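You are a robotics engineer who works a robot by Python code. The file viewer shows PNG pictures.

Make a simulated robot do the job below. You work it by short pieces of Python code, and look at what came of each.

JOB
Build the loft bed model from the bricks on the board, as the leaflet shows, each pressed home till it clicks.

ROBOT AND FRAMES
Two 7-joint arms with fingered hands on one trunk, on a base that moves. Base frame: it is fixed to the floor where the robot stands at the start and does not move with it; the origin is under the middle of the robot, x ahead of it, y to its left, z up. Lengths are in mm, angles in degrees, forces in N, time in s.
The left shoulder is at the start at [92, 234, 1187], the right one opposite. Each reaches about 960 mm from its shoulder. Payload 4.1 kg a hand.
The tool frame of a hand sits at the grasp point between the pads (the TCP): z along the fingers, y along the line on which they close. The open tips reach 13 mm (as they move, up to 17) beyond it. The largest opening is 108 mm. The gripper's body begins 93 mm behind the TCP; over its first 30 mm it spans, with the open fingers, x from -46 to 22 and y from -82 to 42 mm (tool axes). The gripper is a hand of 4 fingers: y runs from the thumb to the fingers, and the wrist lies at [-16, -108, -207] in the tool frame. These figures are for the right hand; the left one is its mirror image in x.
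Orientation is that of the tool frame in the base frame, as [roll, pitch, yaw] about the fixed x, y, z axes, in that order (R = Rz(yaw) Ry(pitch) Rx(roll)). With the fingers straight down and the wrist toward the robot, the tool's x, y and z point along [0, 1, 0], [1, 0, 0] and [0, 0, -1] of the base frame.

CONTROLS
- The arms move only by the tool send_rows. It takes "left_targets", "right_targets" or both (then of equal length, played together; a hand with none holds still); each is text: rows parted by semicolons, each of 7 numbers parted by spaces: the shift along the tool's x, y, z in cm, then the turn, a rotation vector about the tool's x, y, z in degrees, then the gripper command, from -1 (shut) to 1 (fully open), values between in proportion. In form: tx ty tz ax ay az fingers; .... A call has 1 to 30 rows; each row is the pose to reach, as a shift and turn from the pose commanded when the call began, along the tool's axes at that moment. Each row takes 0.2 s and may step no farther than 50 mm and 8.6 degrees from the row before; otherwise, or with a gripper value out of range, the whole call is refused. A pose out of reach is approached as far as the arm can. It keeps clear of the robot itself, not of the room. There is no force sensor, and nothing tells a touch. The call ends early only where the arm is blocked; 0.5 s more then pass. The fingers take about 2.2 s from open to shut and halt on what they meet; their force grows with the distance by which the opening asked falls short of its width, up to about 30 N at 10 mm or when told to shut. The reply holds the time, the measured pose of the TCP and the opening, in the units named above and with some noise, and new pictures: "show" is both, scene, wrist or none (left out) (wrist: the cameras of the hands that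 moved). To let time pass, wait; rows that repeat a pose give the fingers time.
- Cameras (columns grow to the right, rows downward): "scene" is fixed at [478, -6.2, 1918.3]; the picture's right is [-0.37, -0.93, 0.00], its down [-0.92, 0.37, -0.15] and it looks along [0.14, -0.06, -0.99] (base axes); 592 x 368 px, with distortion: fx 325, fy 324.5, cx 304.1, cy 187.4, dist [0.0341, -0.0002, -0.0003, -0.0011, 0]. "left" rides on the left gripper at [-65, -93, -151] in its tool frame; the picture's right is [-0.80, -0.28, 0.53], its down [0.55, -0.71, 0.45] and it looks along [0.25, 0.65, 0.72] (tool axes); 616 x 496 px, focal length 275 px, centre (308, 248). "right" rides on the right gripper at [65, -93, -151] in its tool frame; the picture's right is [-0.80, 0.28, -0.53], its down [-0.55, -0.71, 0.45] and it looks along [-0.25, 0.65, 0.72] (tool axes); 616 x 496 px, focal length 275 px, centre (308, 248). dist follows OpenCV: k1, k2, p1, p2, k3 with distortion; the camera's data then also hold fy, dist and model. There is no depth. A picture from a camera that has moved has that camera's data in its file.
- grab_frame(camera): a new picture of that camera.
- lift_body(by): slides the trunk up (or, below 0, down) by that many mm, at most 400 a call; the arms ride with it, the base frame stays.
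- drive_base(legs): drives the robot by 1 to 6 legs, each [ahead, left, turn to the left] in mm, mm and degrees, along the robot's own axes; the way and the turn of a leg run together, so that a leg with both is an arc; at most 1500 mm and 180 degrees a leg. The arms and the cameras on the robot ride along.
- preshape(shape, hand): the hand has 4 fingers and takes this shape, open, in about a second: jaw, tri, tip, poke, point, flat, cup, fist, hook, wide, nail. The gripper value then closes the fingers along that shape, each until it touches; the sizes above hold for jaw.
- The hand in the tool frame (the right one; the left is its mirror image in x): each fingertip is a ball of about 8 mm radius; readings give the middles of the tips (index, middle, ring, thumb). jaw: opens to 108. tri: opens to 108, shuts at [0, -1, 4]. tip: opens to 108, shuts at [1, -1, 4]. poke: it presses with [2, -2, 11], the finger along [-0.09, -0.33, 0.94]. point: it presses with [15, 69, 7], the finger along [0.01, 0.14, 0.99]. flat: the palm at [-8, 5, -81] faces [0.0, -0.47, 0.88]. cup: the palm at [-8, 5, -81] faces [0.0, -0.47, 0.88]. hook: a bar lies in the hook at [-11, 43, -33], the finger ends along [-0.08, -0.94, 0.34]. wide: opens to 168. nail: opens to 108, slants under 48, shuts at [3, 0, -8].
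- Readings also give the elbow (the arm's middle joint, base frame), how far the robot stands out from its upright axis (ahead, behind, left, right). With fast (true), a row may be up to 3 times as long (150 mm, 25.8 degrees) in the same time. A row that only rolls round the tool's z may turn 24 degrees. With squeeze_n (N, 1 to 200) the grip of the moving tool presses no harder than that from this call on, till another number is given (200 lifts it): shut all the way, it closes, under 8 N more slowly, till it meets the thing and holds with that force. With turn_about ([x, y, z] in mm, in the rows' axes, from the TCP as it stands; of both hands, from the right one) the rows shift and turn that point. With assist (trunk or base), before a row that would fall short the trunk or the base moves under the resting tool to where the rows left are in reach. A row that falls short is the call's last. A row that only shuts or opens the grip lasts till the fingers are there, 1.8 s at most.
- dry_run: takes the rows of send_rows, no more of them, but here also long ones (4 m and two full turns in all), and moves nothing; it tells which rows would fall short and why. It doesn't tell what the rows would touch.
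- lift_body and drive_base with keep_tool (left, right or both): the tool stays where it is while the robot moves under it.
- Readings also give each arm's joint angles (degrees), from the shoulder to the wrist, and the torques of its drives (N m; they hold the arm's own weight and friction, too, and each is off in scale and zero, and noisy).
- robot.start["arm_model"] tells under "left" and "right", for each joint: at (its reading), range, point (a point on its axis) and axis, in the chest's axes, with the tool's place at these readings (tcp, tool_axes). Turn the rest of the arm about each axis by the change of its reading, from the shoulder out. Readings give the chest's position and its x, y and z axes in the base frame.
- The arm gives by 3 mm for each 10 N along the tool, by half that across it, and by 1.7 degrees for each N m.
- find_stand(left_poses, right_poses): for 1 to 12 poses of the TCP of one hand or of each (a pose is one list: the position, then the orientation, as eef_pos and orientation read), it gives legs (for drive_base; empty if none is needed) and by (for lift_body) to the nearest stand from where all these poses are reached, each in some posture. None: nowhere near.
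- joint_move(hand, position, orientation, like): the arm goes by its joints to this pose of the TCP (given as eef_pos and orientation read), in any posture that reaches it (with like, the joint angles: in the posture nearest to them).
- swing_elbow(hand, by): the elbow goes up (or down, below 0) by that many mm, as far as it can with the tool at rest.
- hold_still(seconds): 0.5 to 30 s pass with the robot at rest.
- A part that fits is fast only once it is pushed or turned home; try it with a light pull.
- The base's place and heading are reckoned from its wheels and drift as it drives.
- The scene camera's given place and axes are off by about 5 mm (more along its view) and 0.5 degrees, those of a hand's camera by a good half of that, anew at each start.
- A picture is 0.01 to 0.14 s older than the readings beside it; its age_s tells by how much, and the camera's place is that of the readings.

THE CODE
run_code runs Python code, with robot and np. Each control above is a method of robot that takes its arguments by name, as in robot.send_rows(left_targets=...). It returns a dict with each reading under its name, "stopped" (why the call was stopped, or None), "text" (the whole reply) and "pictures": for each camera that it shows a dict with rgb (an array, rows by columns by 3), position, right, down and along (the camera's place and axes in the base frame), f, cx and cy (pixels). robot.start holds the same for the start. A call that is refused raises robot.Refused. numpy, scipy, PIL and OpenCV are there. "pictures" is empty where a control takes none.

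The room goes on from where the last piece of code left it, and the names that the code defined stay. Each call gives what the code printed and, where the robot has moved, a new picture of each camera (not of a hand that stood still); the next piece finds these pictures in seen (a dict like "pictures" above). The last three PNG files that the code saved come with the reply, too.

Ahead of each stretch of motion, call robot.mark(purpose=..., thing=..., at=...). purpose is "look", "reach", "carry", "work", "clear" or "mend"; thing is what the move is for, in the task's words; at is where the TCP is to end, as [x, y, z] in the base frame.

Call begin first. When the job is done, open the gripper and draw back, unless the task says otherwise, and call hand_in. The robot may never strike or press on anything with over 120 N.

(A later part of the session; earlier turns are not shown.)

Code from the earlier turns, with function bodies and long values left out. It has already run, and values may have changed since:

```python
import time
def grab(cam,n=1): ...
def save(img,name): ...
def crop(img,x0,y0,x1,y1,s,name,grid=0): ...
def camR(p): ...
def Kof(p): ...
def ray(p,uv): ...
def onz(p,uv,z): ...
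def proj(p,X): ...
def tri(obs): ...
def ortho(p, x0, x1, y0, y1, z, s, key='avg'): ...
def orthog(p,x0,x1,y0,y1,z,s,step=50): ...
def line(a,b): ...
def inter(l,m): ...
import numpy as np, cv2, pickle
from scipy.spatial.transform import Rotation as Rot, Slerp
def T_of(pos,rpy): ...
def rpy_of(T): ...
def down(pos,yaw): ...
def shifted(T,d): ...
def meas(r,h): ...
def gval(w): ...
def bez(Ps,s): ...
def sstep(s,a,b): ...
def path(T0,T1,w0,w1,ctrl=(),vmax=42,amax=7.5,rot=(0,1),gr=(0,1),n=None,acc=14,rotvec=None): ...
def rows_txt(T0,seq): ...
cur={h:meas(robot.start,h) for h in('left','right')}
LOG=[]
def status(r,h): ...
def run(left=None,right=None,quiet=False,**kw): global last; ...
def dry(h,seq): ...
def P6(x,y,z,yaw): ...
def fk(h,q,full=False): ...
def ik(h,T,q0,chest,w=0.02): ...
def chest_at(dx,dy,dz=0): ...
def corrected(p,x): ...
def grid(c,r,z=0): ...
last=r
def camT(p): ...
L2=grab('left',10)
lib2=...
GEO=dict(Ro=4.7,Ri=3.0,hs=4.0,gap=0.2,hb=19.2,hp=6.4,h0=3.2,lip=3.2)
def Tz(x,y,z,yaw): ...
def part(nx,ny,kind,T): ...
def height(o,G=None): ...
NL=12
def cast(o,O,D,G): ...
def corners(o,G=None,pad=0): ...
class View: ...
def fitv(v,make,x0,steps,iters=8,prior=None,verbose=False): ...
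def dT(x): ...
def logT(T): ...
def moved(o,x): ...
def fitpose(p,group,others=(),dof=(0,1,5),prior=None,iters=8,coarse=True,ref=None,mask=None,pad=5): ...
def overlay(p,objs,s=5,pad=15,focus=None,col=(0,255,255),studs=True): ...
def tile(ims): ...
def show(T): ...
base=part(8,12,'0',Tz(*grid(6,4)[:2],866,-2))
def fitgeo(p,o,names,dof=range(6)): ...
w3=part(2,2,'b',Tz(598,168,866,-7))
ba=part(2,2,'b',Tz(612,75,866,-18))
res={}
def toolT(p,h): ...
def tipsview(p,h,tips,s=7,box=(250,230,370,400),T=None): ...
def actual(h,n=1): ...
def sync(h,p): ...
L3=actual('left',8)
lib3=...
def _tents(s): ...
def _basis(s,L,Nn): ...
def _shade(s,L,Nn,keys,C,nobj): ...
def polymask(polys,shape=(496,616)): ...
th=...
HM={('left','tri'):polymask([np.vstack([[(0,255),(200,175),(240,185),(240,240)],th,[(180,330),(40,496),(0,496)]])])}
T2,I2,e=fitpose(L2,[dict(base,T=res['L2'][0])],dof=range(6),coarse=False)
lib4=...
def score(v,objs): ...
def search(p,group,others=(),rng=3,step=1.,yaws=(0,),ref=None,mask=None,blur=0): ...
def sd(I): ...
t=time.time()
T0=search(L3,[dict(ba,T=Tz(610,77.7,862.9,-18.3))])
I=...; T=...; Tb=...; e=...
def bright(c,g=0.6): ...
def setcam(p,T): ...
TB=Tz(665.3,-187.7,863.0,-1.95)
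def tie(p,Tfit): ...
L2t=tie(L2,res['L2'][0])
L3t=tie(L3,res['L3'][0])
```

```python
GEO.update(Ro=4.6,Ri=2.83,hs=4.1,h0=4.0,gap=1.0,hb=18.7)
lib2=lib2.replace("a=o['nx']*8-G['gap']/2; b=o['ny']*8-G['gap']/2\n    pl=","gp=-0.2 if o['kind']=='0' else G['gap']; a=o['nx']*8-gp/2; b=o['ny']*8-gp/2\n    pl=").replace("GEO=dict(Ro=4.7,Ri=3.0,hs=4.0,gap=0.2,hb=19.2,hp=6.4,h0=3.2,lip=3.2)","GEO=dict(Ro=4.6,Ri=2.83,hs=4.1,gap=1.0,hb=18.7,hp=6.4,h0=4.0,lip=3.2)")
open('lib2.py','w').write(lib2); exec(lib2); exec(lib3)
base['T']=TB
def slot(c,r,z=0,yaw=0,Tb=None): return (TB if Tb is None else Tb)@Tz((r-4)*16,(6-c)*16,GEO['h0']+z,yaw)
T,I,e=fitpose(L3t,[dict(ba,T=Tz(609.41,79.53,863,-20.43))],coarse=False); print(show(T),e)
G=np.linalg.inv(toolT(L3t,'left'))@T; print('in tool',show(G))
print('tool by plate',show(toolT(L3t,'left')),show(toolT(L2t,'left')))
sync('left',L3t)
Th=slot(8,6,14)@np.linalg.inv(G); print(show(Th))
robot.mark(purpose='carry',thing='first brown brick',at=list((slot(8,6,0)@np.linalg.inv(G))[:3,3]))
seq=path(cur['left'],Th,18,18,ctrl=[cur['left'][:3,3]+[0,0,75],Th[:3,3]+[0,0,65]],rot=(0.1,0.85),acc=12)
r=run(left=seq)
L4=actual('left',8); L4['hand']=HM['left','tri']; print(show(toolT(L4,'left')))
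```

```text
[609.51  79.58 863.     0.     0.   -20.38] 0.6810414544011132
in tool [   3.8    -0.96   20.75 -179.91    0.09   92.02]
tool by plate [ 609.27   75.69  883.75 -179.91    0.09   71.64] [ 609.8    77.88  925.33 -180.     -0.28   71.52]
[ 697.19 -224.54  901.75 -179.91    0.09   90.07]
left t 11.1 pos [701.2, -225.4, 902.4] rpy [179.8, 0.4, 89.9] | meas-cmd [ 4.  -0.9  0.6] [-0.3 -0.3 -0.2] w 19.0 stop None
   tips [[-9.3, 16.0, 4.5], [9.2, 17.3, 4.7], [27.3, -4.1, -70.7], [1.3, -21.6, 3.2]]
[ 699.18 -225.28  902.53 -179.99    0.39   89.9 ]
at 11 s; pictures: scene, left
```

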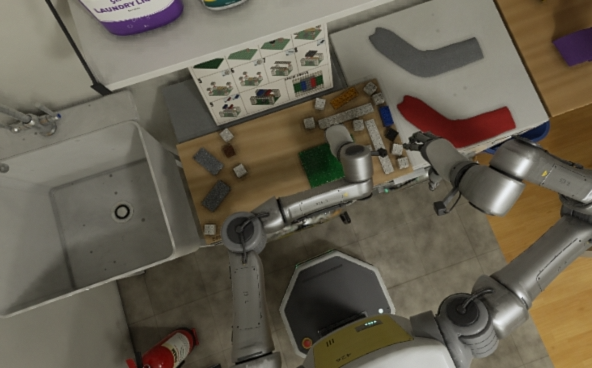

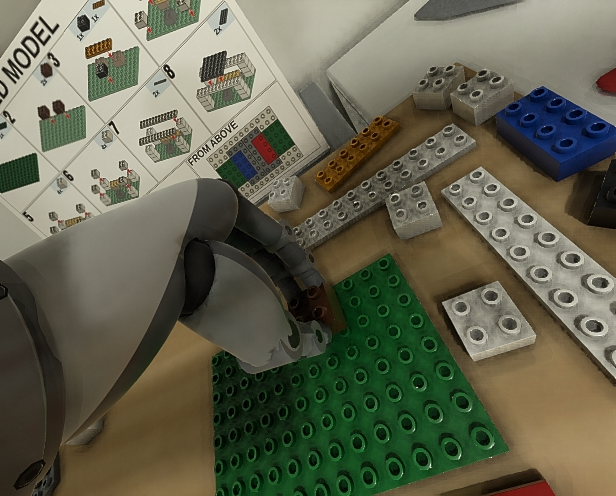

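```python
def locate_base(p,others=(),group=None,Tb=None):
    Tb=TB if Tb is None else Tb
    g=[dict(base,T=Tb)]+list(group or [])
    T0=search(p,g,others,rng=3,step=1.5)
    rel=T0@np.linalg.inv(Tb); g=[dict(o,T=rel@o['T']) for o in g]
    T,I,e=fitpose(p,g,others,dof=range(6),coarse=False); print('base',show(T),round(e,3),sd(I)); return T
hb_=dict(ba,T=toolT(L4,'left')@G)
Tf=locate_base(L4,[hb_]); L4t=tie(L4,Tf); print('tool',show(toolT(L4t,'left')))
hb_=dict(ba,T=toolT(L4t,'left')@G)
T0=search(L4t,[hb_],[base],rng=3)
for dof in ((0,1,5),range(6)):
    T,I,e=fitpose(L4t,[dict(ba,T=T0)],[base],dof=dof,coarse=False,iters=12); print(show(T),round(e,3),sd(I), 'in tool',show(np.linalg.inv(toolT(L4t,'left'))@T))
def cr(p,box,s,g=0.6):
    x0,y0,x1,y1=box; return bright(np.clip(cv2.resize(p['avg'][y0:y1,x0:x1],None,fx=s,fy=s,interpolation=cv2.INTER_CUBIC),0,255),g)
save(tile([cr(L3,(260,240,360,370),6),cr(L4,(260,240,360,370),6)]),'a.png')
save(bright(overlay(L4t,[dict(ba,T=T)],s=8)),'b.png')
```

```text
base [ 663.58 -187.69  862.51   -0.16   -0.05   -2.12] 0.77 [0.01 0.01 0.02 0.01 0.01 0.01]
tool [ 701.05 -225.3   902.89 -179.94    0.23   90.07]
[ 700.45 -221.23  882.13   -0.14   -0.04   -2.84] 0.549 [0.06 0.05 0.22] in tool [   4.15   -0.57   20.75 -179.91    0.09   92.91]
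[ 699.17 -221.33  882.66   -0.01    2.74   -2.08] 0.586 [0.13 0.1  0.17 0.27 0.29 0.22] in tool [   4.05   -1.85   20.22 -179.78   -2.69   92.14]
at 11 s; pictures: a.png, b.png
```

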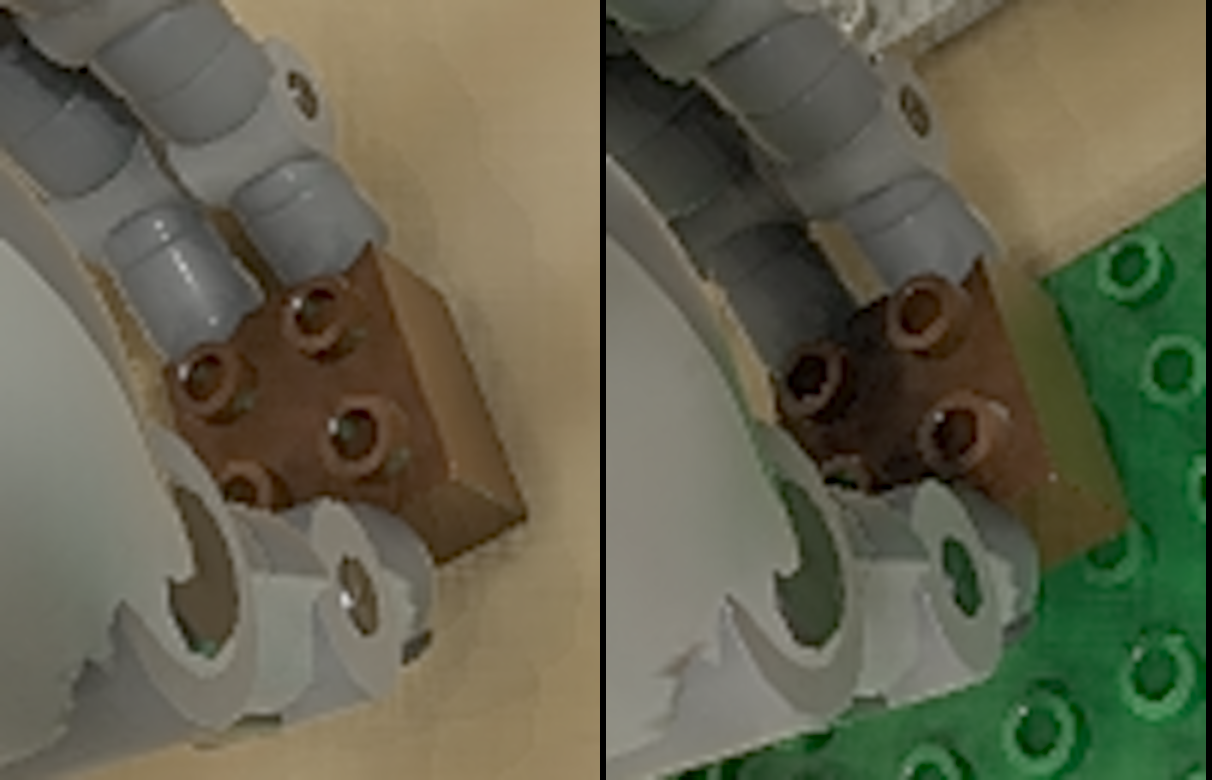

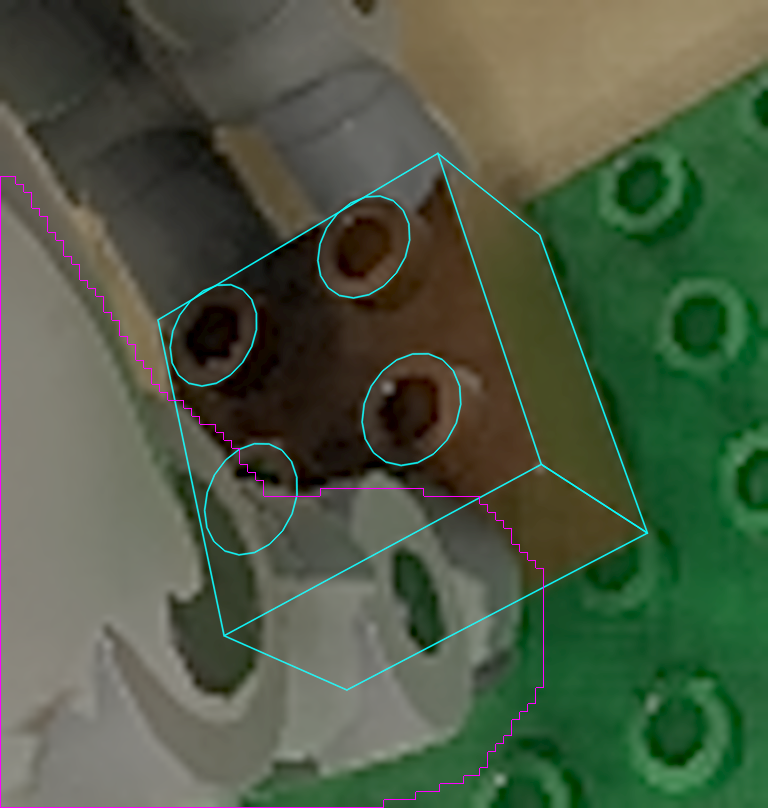

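```python
G=np.linalg.inv(toolT(L4t,'left'))@T
sync('left',L4t)
Th=slot(8,6,6.5)@np.linalg.inv(G); print(show(Th))
r=run(left=path(cur['left'],Th,18,18,vmax=5,acc=5))
def look_held(h,o,G,others=(),group=None,n=8,mask='tri',rng=1.5,prior=(3,3,1.0,4,4,4)):
    p=actual(h,n); p['hand']=HM[h,mask]
    ob=dict(o,T=toolT(p,h)@G)
    Tf=locate_base(p,[ob],group); pt=tie(p,Tf); Tt=toolT(pt,h)
    ob=dict(o,T=Tt@G); bg=[base]+list(group or [])+list(others)
    T0=search(pt,[ob],bg,rng=rng,step=0.75)
    T,I,e=fitpose(pt,[dict(o,T=T0)],bg,dof=range(6),coarse=False,iters=12,prior=prior)
    Gn=np.linalg.inv(Tt)@T
    print('tool',show(Tt),'tool-cmd',logT(np.linalg.inv(cur[h])@Tt).round(2)); print('part',show(T),round(e,3),sd(I),'in tool',show(Gn))
    return pt,T,Gn
L5,T,G5=look_held('left',ba,G)
print('err',logT(np.linalg.inv(slot(8,6,0))@T))
save(bright(overlay(L5,[dict(ba,T=T)],s=8)),'b.png')
```

```text
[ 697.1  -224.7   893.8   177.32    0.33   90.18]
left t 12.2 pos [696.0, -225.1, 893.1] rpy [177.3, 0.6, 90.3] | meas-cmd [-1.1 -0.4 -0.7] [-0.3 -0.   0.1] w 20.8 stop None
   tips [[-9.3, 16.0, 4.5], [10.4, 16.7, 3.9], [27.3, -4.1, -70.7], [1.3, -21.6, 3.2]]
base [ 663.51 -187.15  863.26   -0.08   -0.11   -1.96] 0.752 [0.01 0.01 0.02 0.01 0.01 0.01]
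tool [ 696.29 -225.22  893.38  177.36    0.51   90.33] tool-cmd [-0.52 -0.84  0.39  0.04 -0.18 -0.16]
part [ 695.   -220.7   873.39    1.5     0.41   -1.41] 0.483 [0.16 0.12 0.19 0.32 0.35 0.28] in tool [   4.71   -2.18   19.86 -178.08   -3.06   91.74]
err [-1.2   0.03  6.39  1.49  0.42  0.54]
at 12 s; pictures: scene, left, b.png
```

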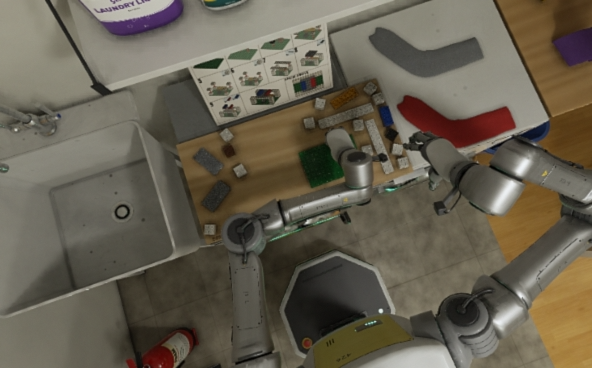

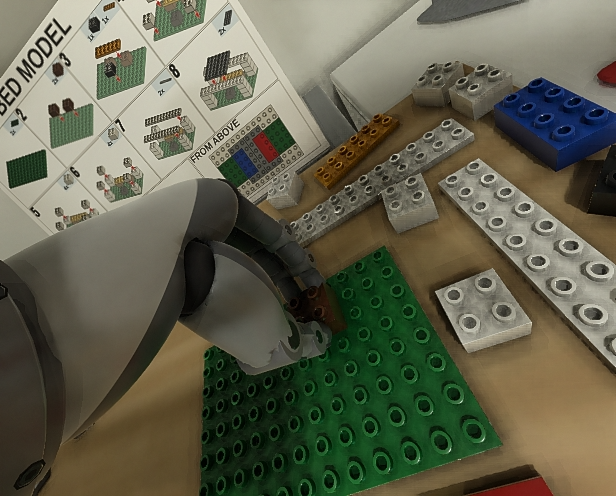

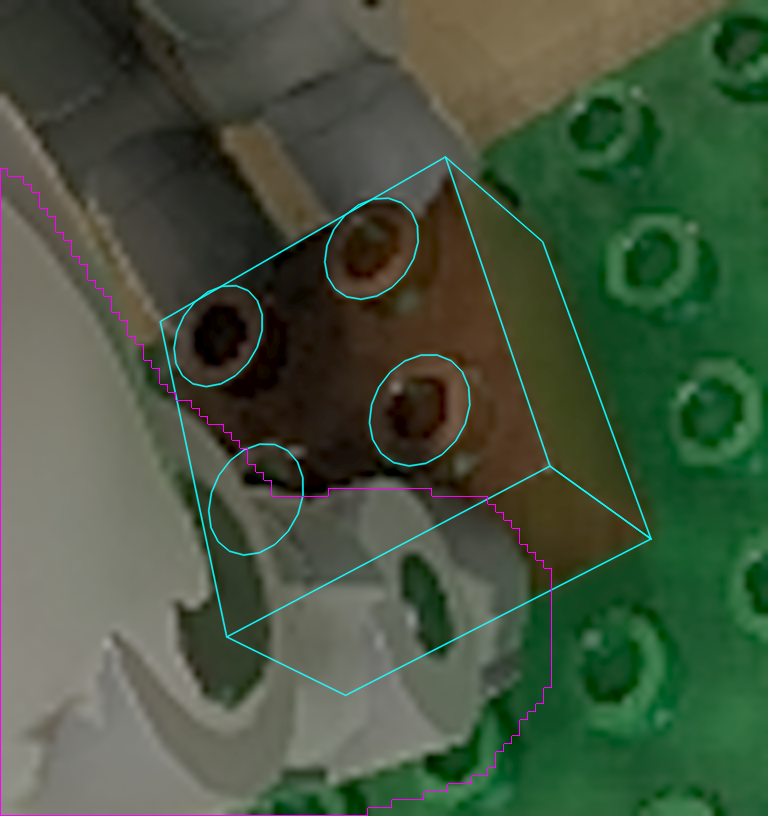

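```python
Gm=G@dT(logT(np.linalg.inv(G)@G5)*0.4)
sync('left',L5)
T1=slot(8,6,4.5)@np.linalg.inv(Gm); T2=slot(8,6,-2.5)@np.linalg.inv(Gm)
robot.mark(purpose='work',thing='first brown brick',at=list((slot(8,6,0)@np.linalg.inv(Gm))[:3,3]))
r=run(left=[(T1,18),(shifted(T1,[0,0,-2]),18),(shifted(T1,[0,0,-4.5]),18),(T2,18)])
L6,T,G6=look_held('left',ba,Gm)
print('err',logT(np.linalg.inv(slot(8,6,0))@T)); print(last['left_joint torques'],LOG[-2][1]['left_joint torques'])
save(bright(overlay(L6,[dict(ba,T=T)],s=8)),'b.png')
```

```text
left t 13.5 pos [696.4, -223.3, 886.5] rpy [176.7, 0.7, 89.8] | meas-cmd [-0.8  1.4  1.8] [ 0.3 -0.5 -0.2] w 20.5 stop None
   tips [[-9.2, 18.0, 4.3], [10.5, 18.0, 4.6], [27.3, -4.1, -70.7], [1.0, -19.1, 3.1]]
base [ 664.74 -186.56  863.14   -0.07   -0.03   -0.94] 0.774 [0.01 0.01 0.01 0.01 0.01 0.01]
tool [ 694.99 -224.74  885.01  176.8     0.6    88.86] tool-cmd [-0.01 -2.18 -0.4  -0.38  0.34  1.19]
part [ 696.97 -220.7   864.84   -2.     -0.45   -2.89] 0.261 [0.25 0.2  0.32 0.62 0.63 0.55] in tool [  4.29   0.78  20.2  178.5   -2.77  91.76]
err [ 0.78  0.09 -2.16 -2.01 -0.43 -0.95]
[22.61, 1.72, 6.75, 2.0, -0.14, -0.08, -0.05] [24.98, 3.09, 9.67, 1.79, -1.06, -0.25, 0.13]
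at 14 s; pictures: scene, left, b.png
```

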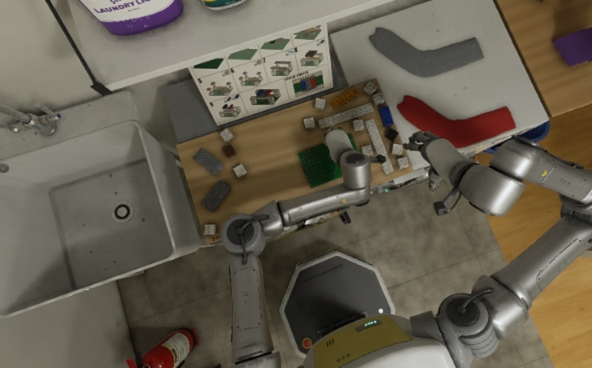

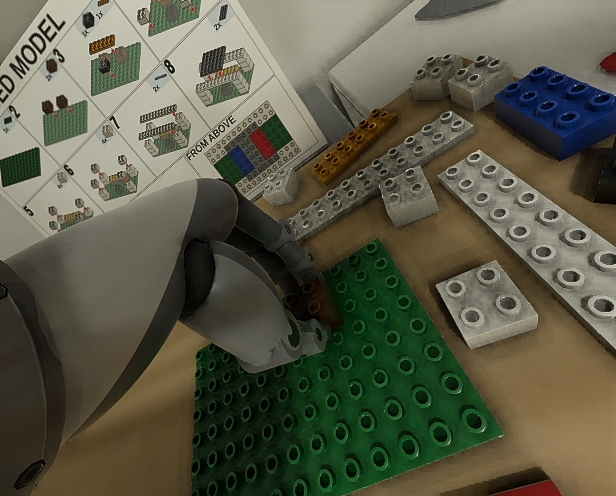

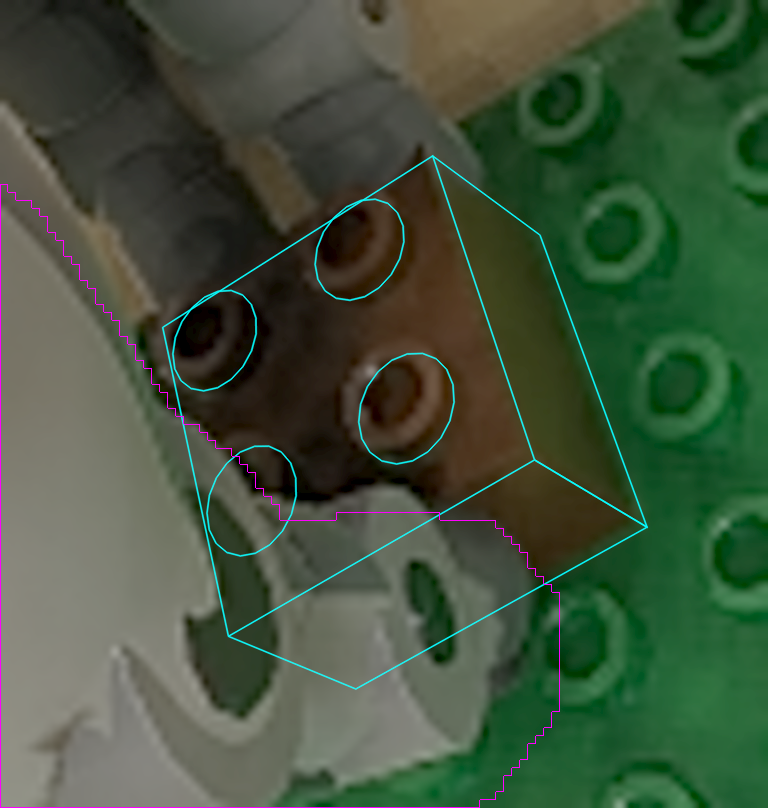

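```python
def seat(p,o,Ts,bg,zs=np.arange(-1,6.1,.5),dofs=((2,),(2,3,4),tuple(range(6)))):
    v=View(p,[dict(o,T=Ts)],pad=6,ss=2); sc=[score(v,[dict(o,T=Ts@Tz(0,0,z,0))]+bg) for z in zs]; z=zs[int(np.argmin(sc))]
    T=Ts@Tz(0,0,z,0); out=[]
    for dof in dofs:
        T,I,e=fitpose(p,[dict(o,T=T)],bg,dof=dof,coarse=False,iters=10); print('  seat',dof,logT(np.linalg.inv(Ts)@T).round(2),round(e,3),sd(I)); out.append(T)
    return out
o=seat(L6,ba,slot(8,6,0),[base])
save(tile([bright(overlay(L6,[dict(ba,T=o[0])],s=7)),cr(L6,(270,250,365,365),6,.5)]),'b.png')
```

```text
seat (2,) [0.   0.   1.51 0.   0.   0.  ] 0.472 [0.07]
  seat (2, 3, 4) [ 0.    0.    1.42 -0.59 -0.2  -0.  ] 0.506 [0.1  0.19 0.24]
  seat (0, 1, 2, 3, 4, 5) [-0.52  0.24  1.66  0.2   0.83  0.02] 0.51 [0.15 0.12 0.17 0.28 0.33 0.24]
at 14 s; pictures: b.png
```

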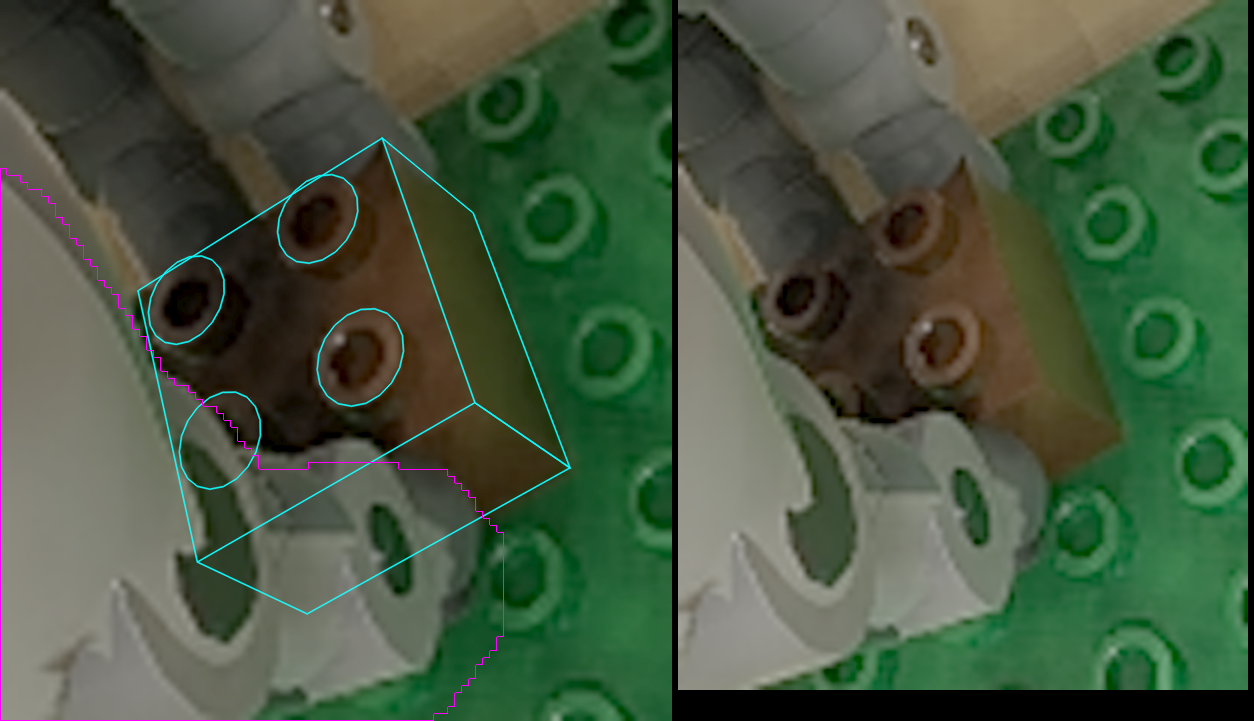

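```python
def wrench(r1,r0,h):
    q=np.array(r1[h+'_joint angles']); M,pts=fk(h,q,True); J=np.zeros((3,7))
    for i in range(7):
        qq=q.copy(); qq[i]+=0.01; J[:,i]=(fk(h,qq)[:3,3]-M[:3,3])/np.radians(0.01)/1000
    dt=np.array(r1[h+'_joint torques'])-np.array(r0[h+'_joint torques']); W=np.array([1,1,1,1,3,3,3.])
    F=np.linalg.lstsq(J.T*W[:,None],dt*W,rcond=None)[0]; return F.round(1)
r0=LOG[-2][1]; print(wrench(last,r0,'left'))
T2=cur['left']
r=run(left=[(shifted(T2,[0,0,-2]),18),(shifted(T2,[0,0,-4]),18)]); print(wrench(last,r0,'left'))
p=actual('left',8); p['hand']=HM['left','tri']
Tf=locate_base(p,[dict(ba,T=slot(8,6,1,Tb=Tz(664.7,-186.6,863.1,-0.94)))],Tb=Tz(664.7,-186.6,863.1,-0.94)); L7=tie(p,Tf); print(show(toolT(L7,'left')))
o=seat(L7,ba,slot(8,6,0),[base])
save(tile([bright(overlay(L7,[dict(ba,T=o[0])],s=7)),cr(L7,(270,250,365,365),6,.5)]),'b.png')
```

```text
[-1.1 -0.7 -5.1]
left t 17.4 pos [696.6, -224.1, 883.5] rpy [176.8, 0.7, 89.7] | meas-cmd [-0.6  0.6  2.8] [ 0.3 -0.4 -0.3] w 20.6 stop None
   tips [[-9.0, 16.8, 3.9], [10.5, 18.0, 4.6], [27.3, -4.1, -70.7], [1.0, -19.1, 3.1]]
[ -0.2  -1.5 -10.1]
base [ 664.64 -187.14  862.09   -0.15   -0.5     0.54] 0.634 [0.01 0.01 0.02 0.01 0.02 0.01]
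[ 694.72 -224.9   883.23  177.34    0.55   87.22]
  seat (2,) [0.   0.   1.12 0.   0.   0.  ] 0.243 [0.13]
  seat (2, 3, 4) [ 0.    0.    1.19 -3.62 -0.39  0.  ] 0.455 [0.12 0.22 0.28]
  seat (0, 1, 2, 3, 4, 5) [-0.27  0.19  1.27 -3.13  0.14 -0.02] 0.457 [0.17 0.14 0.2  0.34 0.36 0.29]
at 17 s; pictures: scene, b.png
```

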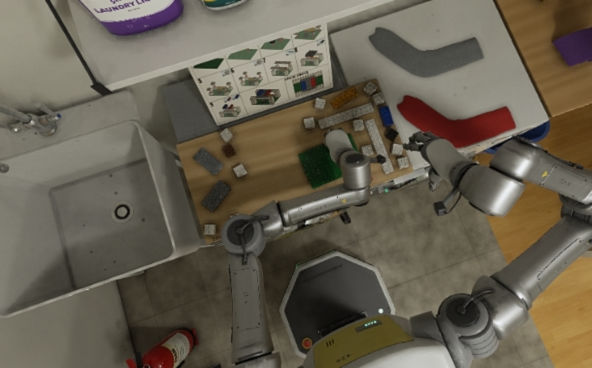

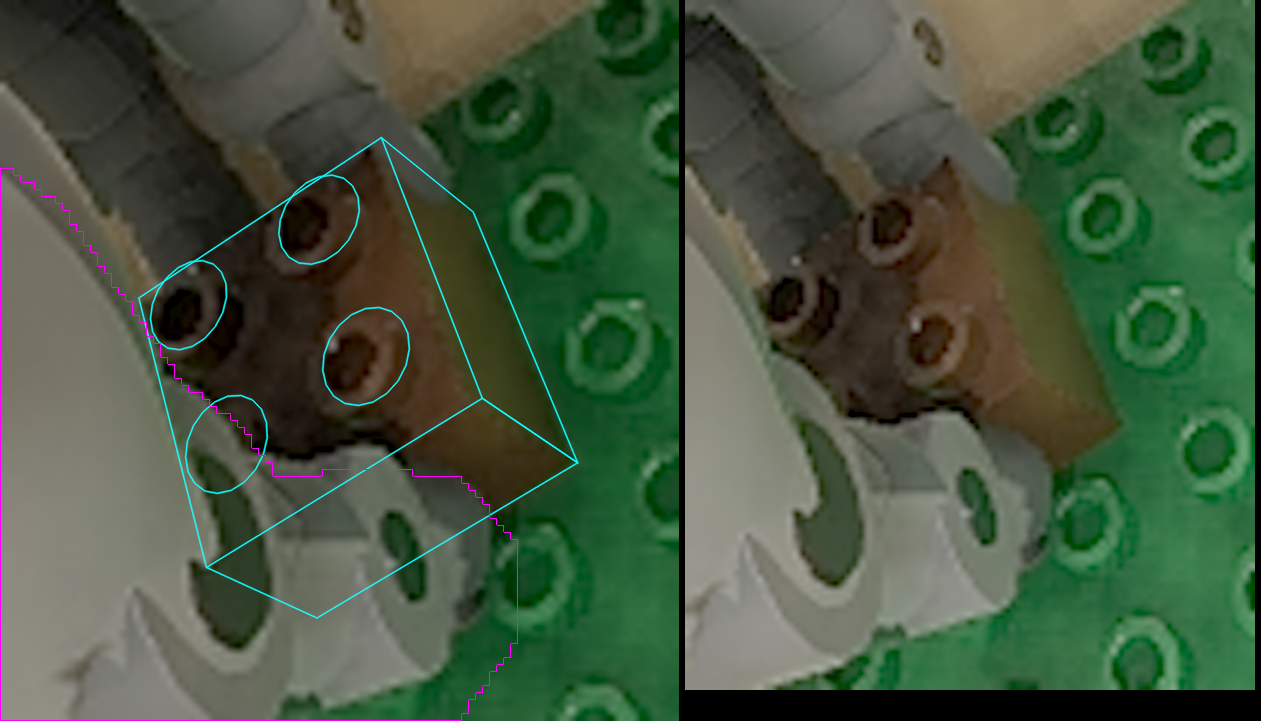

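```python
def retie(p,Tf):
    global TB
    TB=Tz(Tf[0,3],Tf[1,3],863.0,rpy_of(Tf)[2]); base['T']=TB
    return tie(p,Tf)
L7=retie(p,Tf)
CORR={'left':np.array([-2.0,-1.5,0.5])}
def tool_for(h,P,yaw,pt=(0,0,0)):
    "nominal tool pose (fingers down, heading yaw) that puts the true tool point pt at the place P"
    T=down(P,yaw); T[:3,3]-=T[:3,:3]@(np.array(pt)-CORR[h]); return T
def byaw(): return rpy_of(TB)[2]
# keep the tracked command (hand is under load): it stands 2.8 mm below the actual pose
Ta=toolT(L7,'left'); cur['left']=shifted(Ta,[0.5,-0.3,-2.5]); print(show(Ta))
top=slot(8,6,1.2+18.7+4.1)[:3,3]
Tc=tool_for('left',top,byaw(),(0,-0.3,12.2)); print(show(Tc))
def mix(A,B,f):
    T=np.eye(4); T[:3,3]=A[:3,3]*(1-f)+B[:3,3]*f; T[:3,:3]=Rot.from_rotvec(Rot.from_matrix(B[:3,:3]@A[:3,:3].T).as_rotvec()*f).as_matrix()@A[:3,:3]; return T
def zz(T,z): U=T.copy(); U[2,3]=z; return U
zc=Tc[2,3]; z0=Ta[2,3]
seq=[(zz(Ta,z0-1),30),(zz(Ta,z0),40),(zz(Ta,z0+3),42),(zz(mix(Ta,Tc,.4),z0+13),42),(zz(mix(Ta,Tc,.8),zc+3),36),(zz(Tc,zc+6),26),(zz(Tc,zc+7),16),(zz(Tc,zc+7),6),(zz(Tc,zc+5),0),(zz(Tc,zc+3),0)]
robot.mark(purpose='work',thing='first brown brick',at=list(Tc[:3,3]))
r=run(left=seq); r0=r
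p=actual('left',8); p['hand']=HM['left','tri']
save(tipsview(p,'left',p['tips'][[0,1,3]],s=7,box=(260,250,380,380)),'a.png')
```

```text
[ 695.66 -223.03  883.23  177.34    0.55   89.71]
[ 695.76 -220.85  902.7   180.      0.     90.54]
left t 21.1 pos [695.4, -220.9, 905.8] rpy [179.6, 0.4, 90.7] | meas-cmd [-0.4 -0.1  0.1] [-0.4 -0.4  0.2] w 0.0 stop None
   tips [[-10.9, 1.9, 5.0], [11.4, -9.2, -3.1], [27.1, -6.8, -61.9], [-4.0, 9.4, -3.3]]
at 21 s; pictures: scene, left, a.png
```

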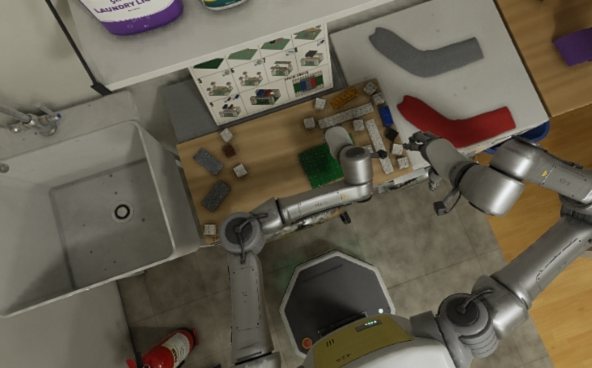

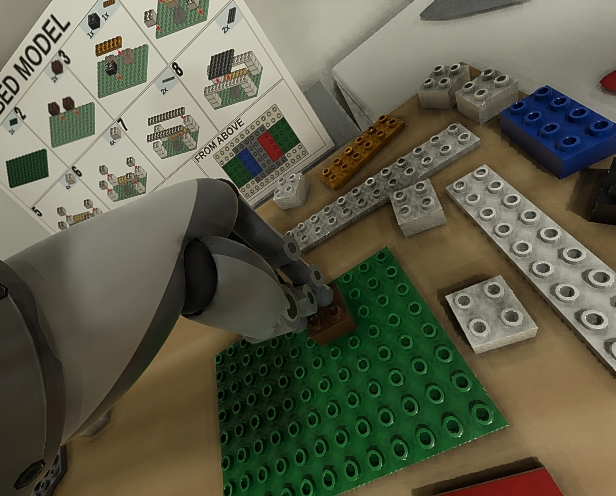

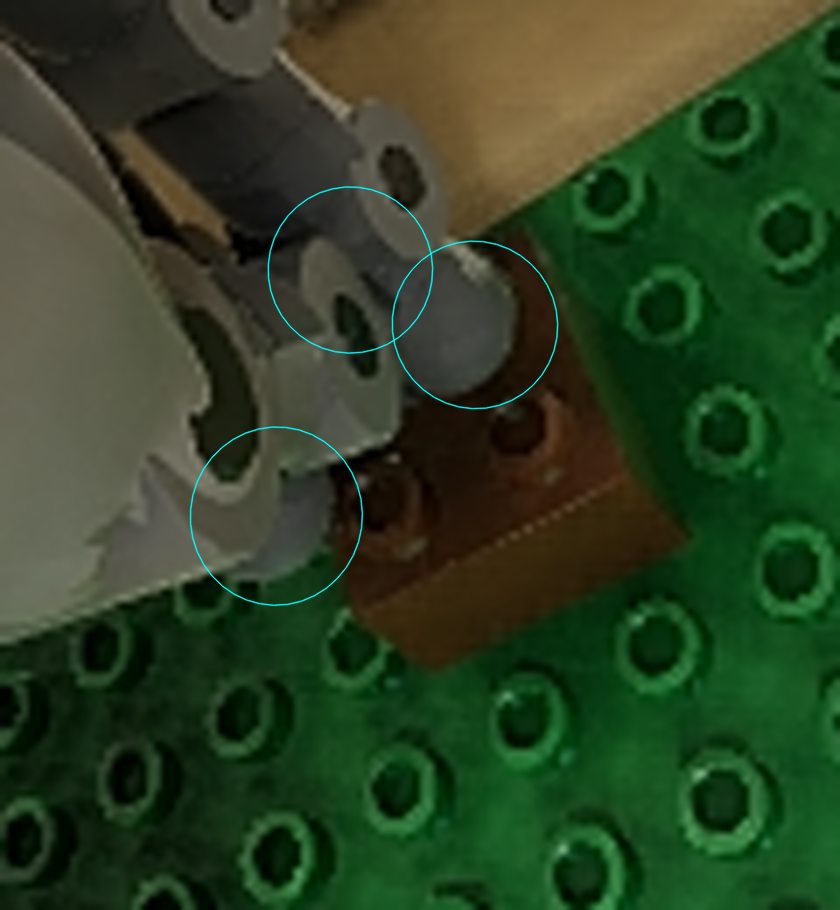

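```python
HM['left','press']=polymask([np.vstack([[(0,255),(200,175),(240,185),(290,225),(310,250)],np.array([(440,130),(460,230),(520,280),(525,350),(470,400),(410,410),(400,450),(345,470),(340,540),(270,590),(0,650)])/7+[260,250],[(180,330),(40,496),(0,496)]])])
p['hand']=HM['left','press']
def locate_base(p,others=(),group=None,Tb=None,yaws=(0,),rng=3):
    Tb=TB if Tb is None else Tb
    g=[dict(base,T=Tb)]+[dict(o,T=Tb@np.linalg.inv(TB)@o['T']) for o in (group or [])]
    T0=search(p,g,others,rng=rng,step=1.5,yaws=yaws)
    rel=T0@np.linalg.inv(Tb); g=[dict(o,T=rel@o['T']) for o in g]
    T,I,e=fitpose(p,g,others,dof=range(6),coarse=False); print('base',show(T),round(e,3),sd(I)); return T
Tf=locate_base(p,[dict(ba,T=slot(8,6,1))],yaws=(-1.5,0,1.5)); L8=retie(p,Tf); print(show(toolT(L8,'left')))
o=seat(L8,ba,slot(8,6,0),[base])
save(tile([bright(overlay(L8,[dict(ba,T=o[0])],s=7)),cr(L8,(280,260,375,365),6,.5)]),'b.png')
```

```text
base [ 664.   -187.3   862.92   -0.01   -0.09    0.88] 0.766 [0.01 0.01 0.02 0.01 0.01 0.01]
[ 694.89 -221.06  906.07  179.76    0.33   90.59]
  seat (2,) [-0.   0.   2.5  0.   0.   0. ] 0.459 [0.18]
  seat (2, 3, 4) [-0.    0.    2.06  2.89  5.13  0.  ] 0.572 [0.2  0.34 0.37]
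  seat (0, 1, 2, 3, 4, 5) [-1.22 -0.87  3.54  3.34  5.83 -0.3 ] 0.59 [0.19 0.19 0.29 0.53 0.45 0.39]
at 21 s; pictures: b.png
```

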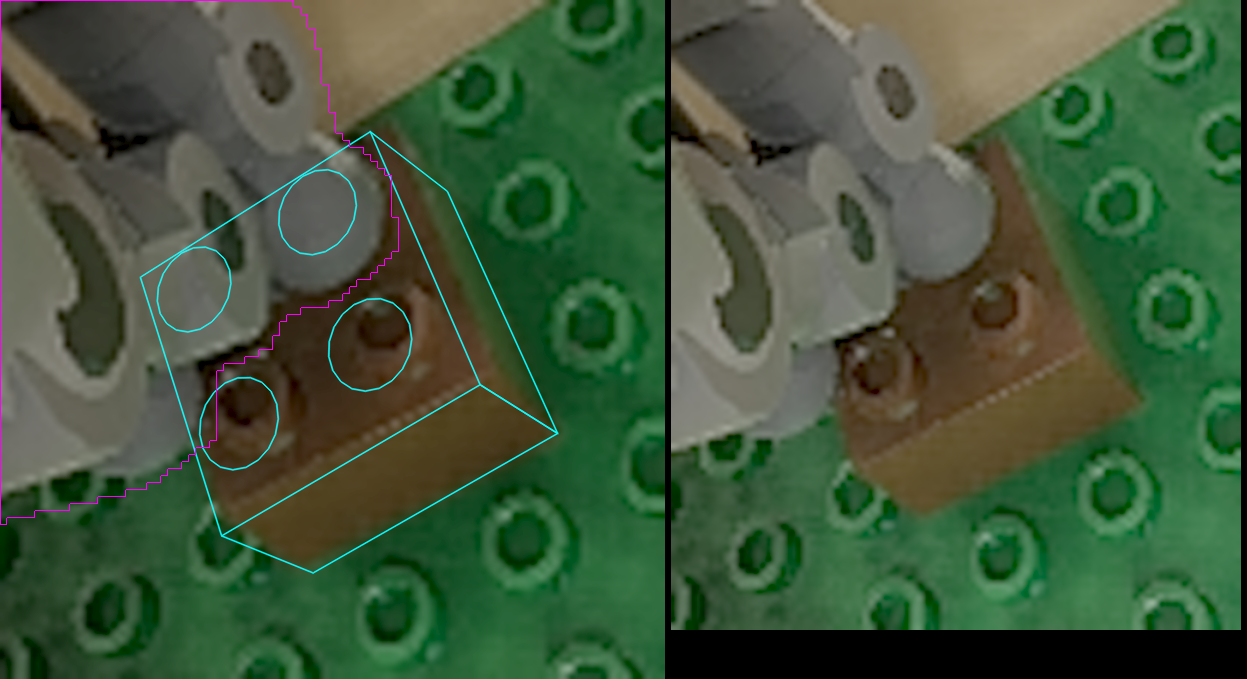

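```python
sync('left',L8)
Tc=tool_for('left',slot(8,6,1.2+18.7+4.1)[:3,3],byaw(),(0,-0.3,12.2))
r=run(left=[(shifted(Tc,[0,0,7]),0),(shifted(Tc,[0,0,8]),5),(shifted(Tc,[0,0,8]),5)]); r0=r
p=actual('left',8); p['hand']=HM['left','press']
Tf=locate_base(p,[dict(ba,T=slot(8,6,1))]); L9=retie(p,Tf); print(show(toolT(L9,'left')))
o=seat(L9,ba,slot(8,6,0),[base])
save(tile([bright(overlay(L9,[dict(ba,T=o[2])],s=7)),tipsview(p,'left',p['tips'][[0,1,3]],s=6,box=(270,250,375,370))]),'b.png')
```

```text
left t 22.1 pos [695.1, -221.2, 908.2] rpy [179.6, 0.3, 91.0] | meas-cmd [-0.2 -0.4 -2.5] [-0.3 -0.4  0.1] w 1.7 stop None
   tips [[-9.8, 3.2, 1.8], [9.0, 8.8, 4.2], [26.7, -8.0, -59.8], [-4.4, 8.4, -3.6]]
base [ 662.44 -188.88  863.2     0.06   -0.11    0.79] 0.756 [0.01 0.01 0.02 0.01 0.01 0.01]
[ 693.2  -221.71  908.64  179.86    0.29   91.02]
  seat (2,) [0.   0.   2.65 0.   0.   0.  ] 0.431 [0.19]
  seat (2, 3, 4) [0.   0.   2.03 3.48 4.92 0.  ] 0.532 [0.23 0.36 0.44]
  seat (0, 1, 2, 3, 4, 5) [-0.39  0.24  2.68  6.59  3.61  0.31] 0.627 [0.14 0.13 0.21 0.33 0.29 0.28]
at 22 s; pictures: scene, b.png
```

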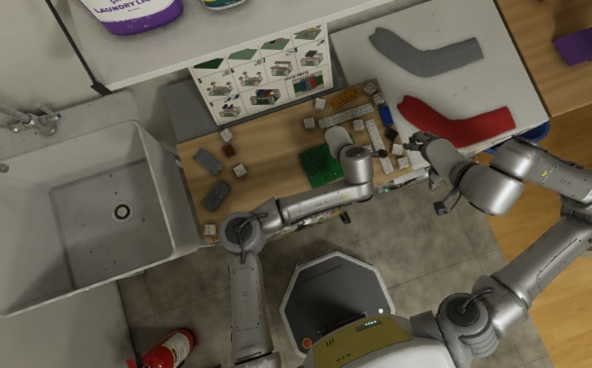

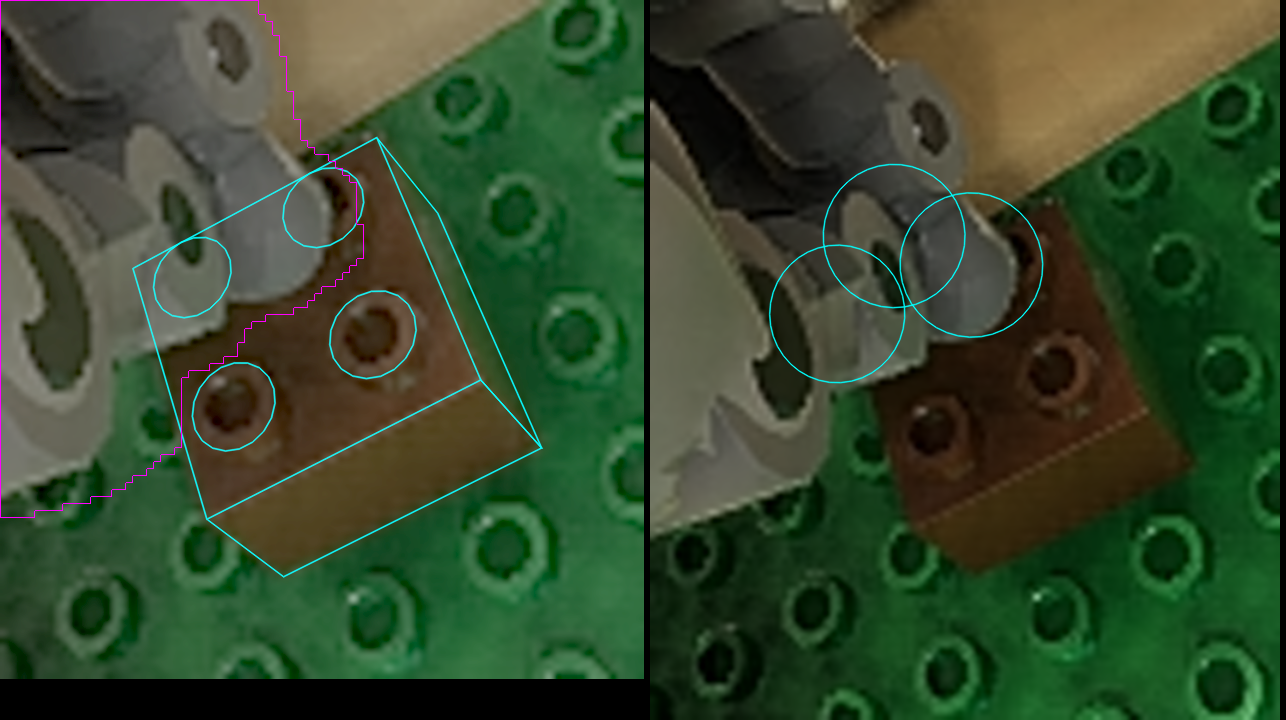

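```python
robot.mark(purpose='mend',thing='first brown brick',at=list(Tc[:3,3]))
T=cur['left']
r=run(left=[(shifted(T,[0,0,1]),22),(shifted(T,[0,0,1]),22)]); 
r=run(left=[(shifted(T,[0,0,1]),12),(T,5),(T,5)]); r0=r
p=actual('left',8); p['hand']=HM['left','press']
save(tipsview(p,'left',p['tips'][[0,1,3]],s=6,box=(270,250,375,370)),'b.png')
```

```text
left t 23.0 pos [695.8, -221.2, 909.5] rpy [179.6, 0.3, 91.0] | meas-cmd [ 0.5 -0.4 -2.2] [-0.3 -0.4  0.1] w 20.2 stop None
   tips [[-10.4, 18.1, 5.2], [8.6, 19.7, 3.8], [26.7, -8.0, -59.8], [0.1, -18.9, 2.6]]
left t 24.5 pos [695.4, -220.3, 908.7] rpy [179.6, 0.3, 91.0] | meas-cmd [ 0.1  0.5 -2. ] [-0.3 -0.4  0.1] w 6.7 stop None
   tips [[-9.1, 8.5, 4.1], [8.8, 9.0, 3.0], [26.7, -8.0, -59.8], [-0.9, -6.9, 2.2]]
at 24 s; pictures: scene, left, b.png
```

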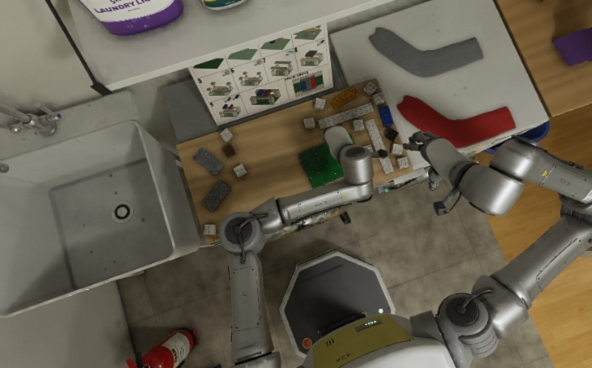

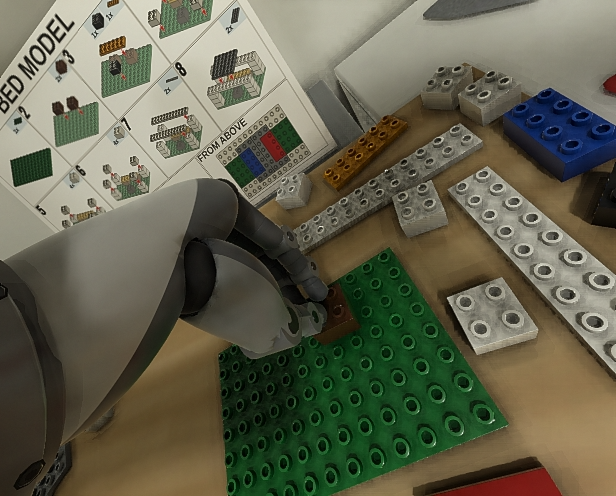

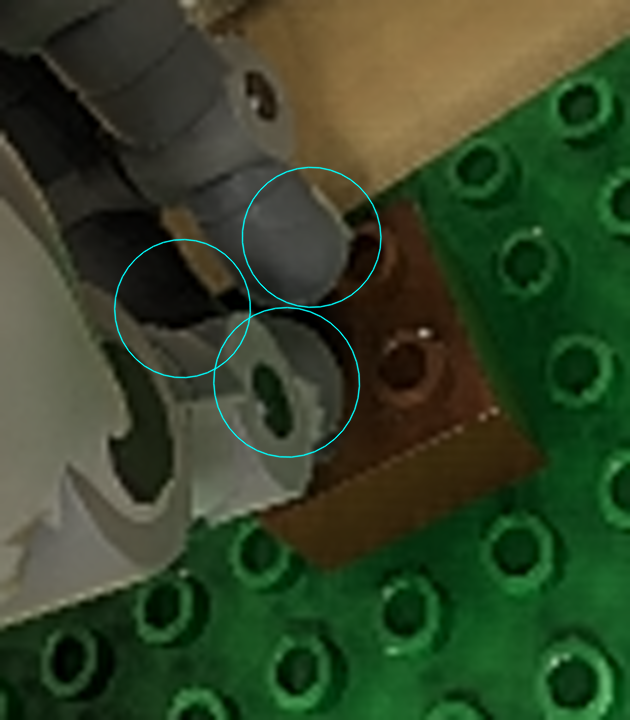

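```python
robot.mark(purpose='work',thing='first brown brick',at=list(Tc[:3,3]))
T=cur['left']; print(show(T))
r=run(left=[(zz(T,z),5) for z in (907,903.5,900,897,894,892,892)]); print(wrench(r,r0,'left'))
HM['left','press']=polymask([np.vstack([[(0,255),(200,175),(240,185),(290,225),(310,250)],np.array([(300,100),(320,170),(360,220),(355,290),(340,330),(352,400),(335,480),(290,515),(200,535),(170,590),(0,640)])/6+[270,250],[(180,330),(40,496),(0,496)]])])
p=actual('left',8); p['hand']=HM['left','press']
Tf=locate_base(p,[dict(ba,T=slot(8,6,1))]); L10=retie(p,Tf); print(show(toolT(L10,'left')))
o=seat(L10,ba,slot(8,6,0),[base])
save(tile([bright(overlay(L10,[dict(ba,T=o[0])],s=7)),cr(L10,(270,250,375,365),6,.5)]),'b.png')
```

```text
[ 695.31 -220.82  910.7   180.      0.     90.88]
left t 26.4 pos [697.5, -220.3, 900.9] rpy [179.4, 0.2, 91.2] | meas-cmd [2.2 0.5 8.9] [-0.2 -0.6  0.3] w 5.9 stop None
   tips [[-9.0, 9.7, 3.0], [8.8, 9.0, 3.0], [27.3, -7.1, -59.3], [0.3, -12.1, 4.3]]
[  0.3  -4.4 -24.6]
base [ 663.23 -188.59  862.14   -0.06   -0.05    0.87] 0.761 [0.01 0.01 0.02 0.01 0.01 0.01]
[ 696.17 -220.54  901.27  179.43    0.15   91.3 ]
  seat (2,) [ 0.    0.    0.33  0.    0.   -0.  ] 0.539 [0.15]
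  seat (2, 3, 4) [ 0.    0.    0.26  0.17  0.24 -0.  ] 0.54 [0.23 0.33 0.42]
  seat (0, 1, 2, 3, 4, 5) [-0.79 -0.53  1.14 -0.17  1.18 -0.33] 0.546 [0.21 0.19 0.4  0.49 0.51 0.39]
at 26 s; pictures: scene, left, b.png
```

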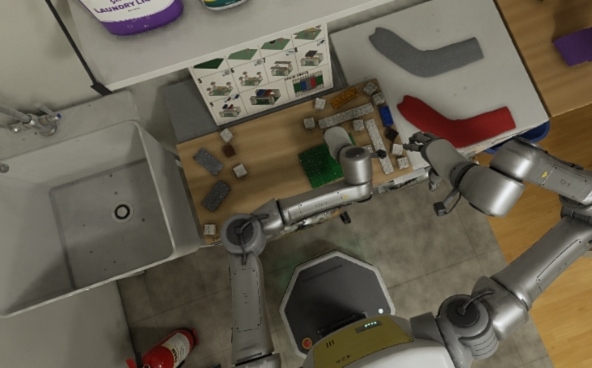

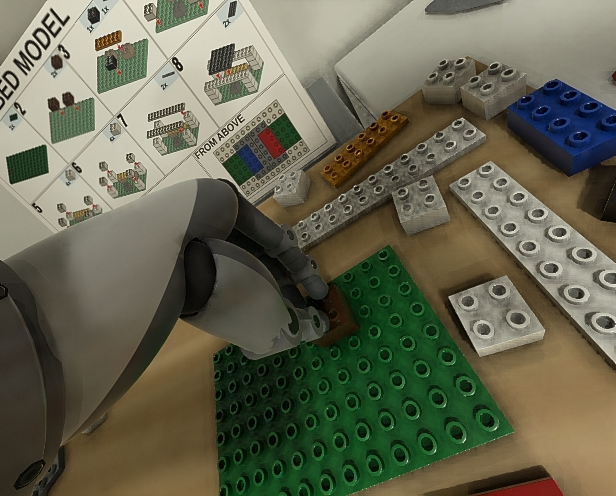

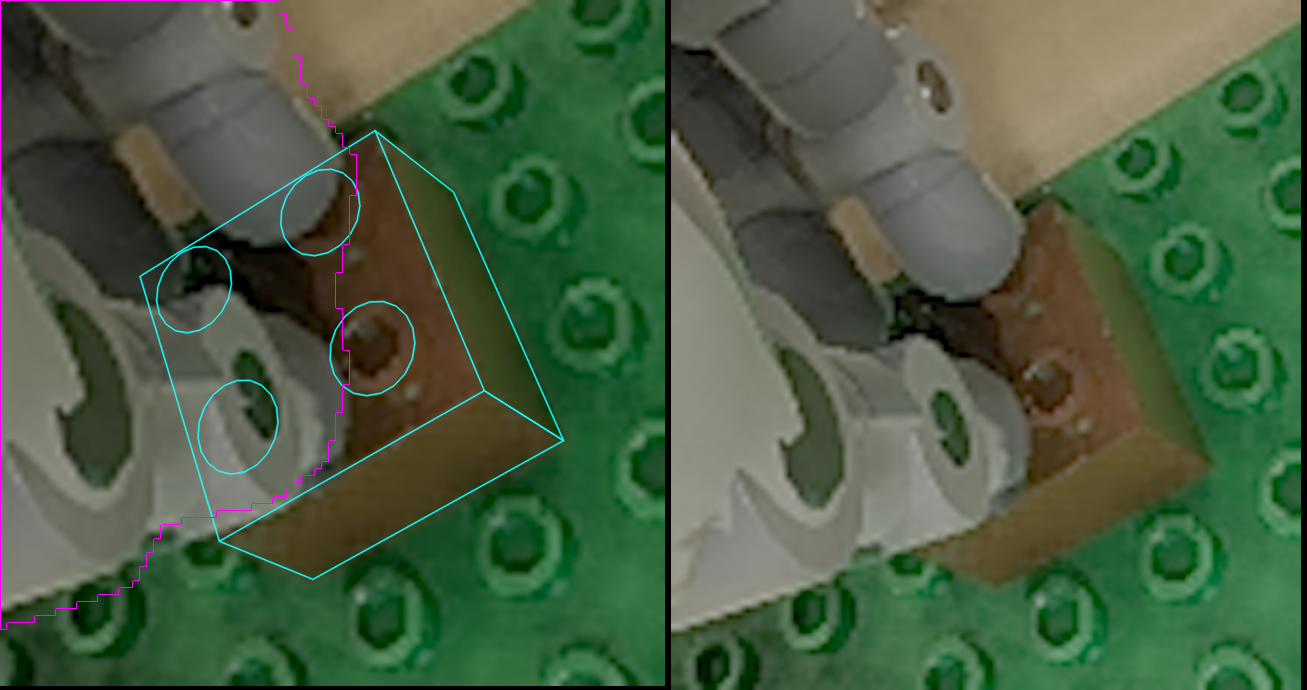

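```python
T=cur['left']
Tg=tool_for('left',slot(8,6,14.5)[:3,3],byaw(),(0,0,4)); print(show(Tg))
seq=[(zz(T,898),5),(zz(T,905),5),(zz(T,909),15),(zz(T,910),25),(zz(mix(T,Tg,.5),909),35),(zz(Tg,905),44),(zz(Tg,896),44),(shifted(Tg,[0,0,3]),44),(Tg,44),(Tg,44)]
r=run(left=seq)
p=actual('left',8); p['hand']=HM['left','tri']
Tf=locate_base(p,[dict(ba,T=slot(8,6,0))]); L11=retie(p,Tf); print(show(toolT(L11,'left')))
o=seat(L11,ba,slot(8,6,0),[base])
save(tile([bright(overlay(L11,[dict(ba,T=o[0])],s=7)),cr(L11,(265,240,375,375),5,.5)]),'b.png')
```

```text
[ 694.24 -222.12  885.    180.      0.     90.87]
left t 28.5 pos [695.6, -221.6, 885.4] rpy [179.7, 0.1, 91.1] | meas-cmd [1.4 0.5 0.4] [-0.1 -0.3  0.2] w 41.0 stop None
   tips [[-9.9, 29.1, 3.8], [8.2, 30.0, 4.1], [27.3, -7.1, -59.3], [1.4, -29.4, 3.1]]
base [ 663.57 -189.91  862.76   -0.07   -0.06    0.79] 0.742 [0.01 0.01 0.02 0.01 0.01 0.01]
[ 693.46 -223.15  884.9   179.88   -0.01   91.09]
  seat (2,) [0.  0.  0.5 0.  0.  0. ] 0.582 [0.05]
  seat (2, 3, 4) [ 0.    0.    1.07  0.59 -0.9   0.  ] 0.586 [0.09 0.16 0.2 ]
  seat (0, 1, 2, 3, 4, 5) [-0.64 -0.47  1.86  0.34 -0.53 -0.14] 0.591 [0.12 0.1  0.15 0.26 0.25 0.2 ]
at 29 s; pictures: scene, left, b.png
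```

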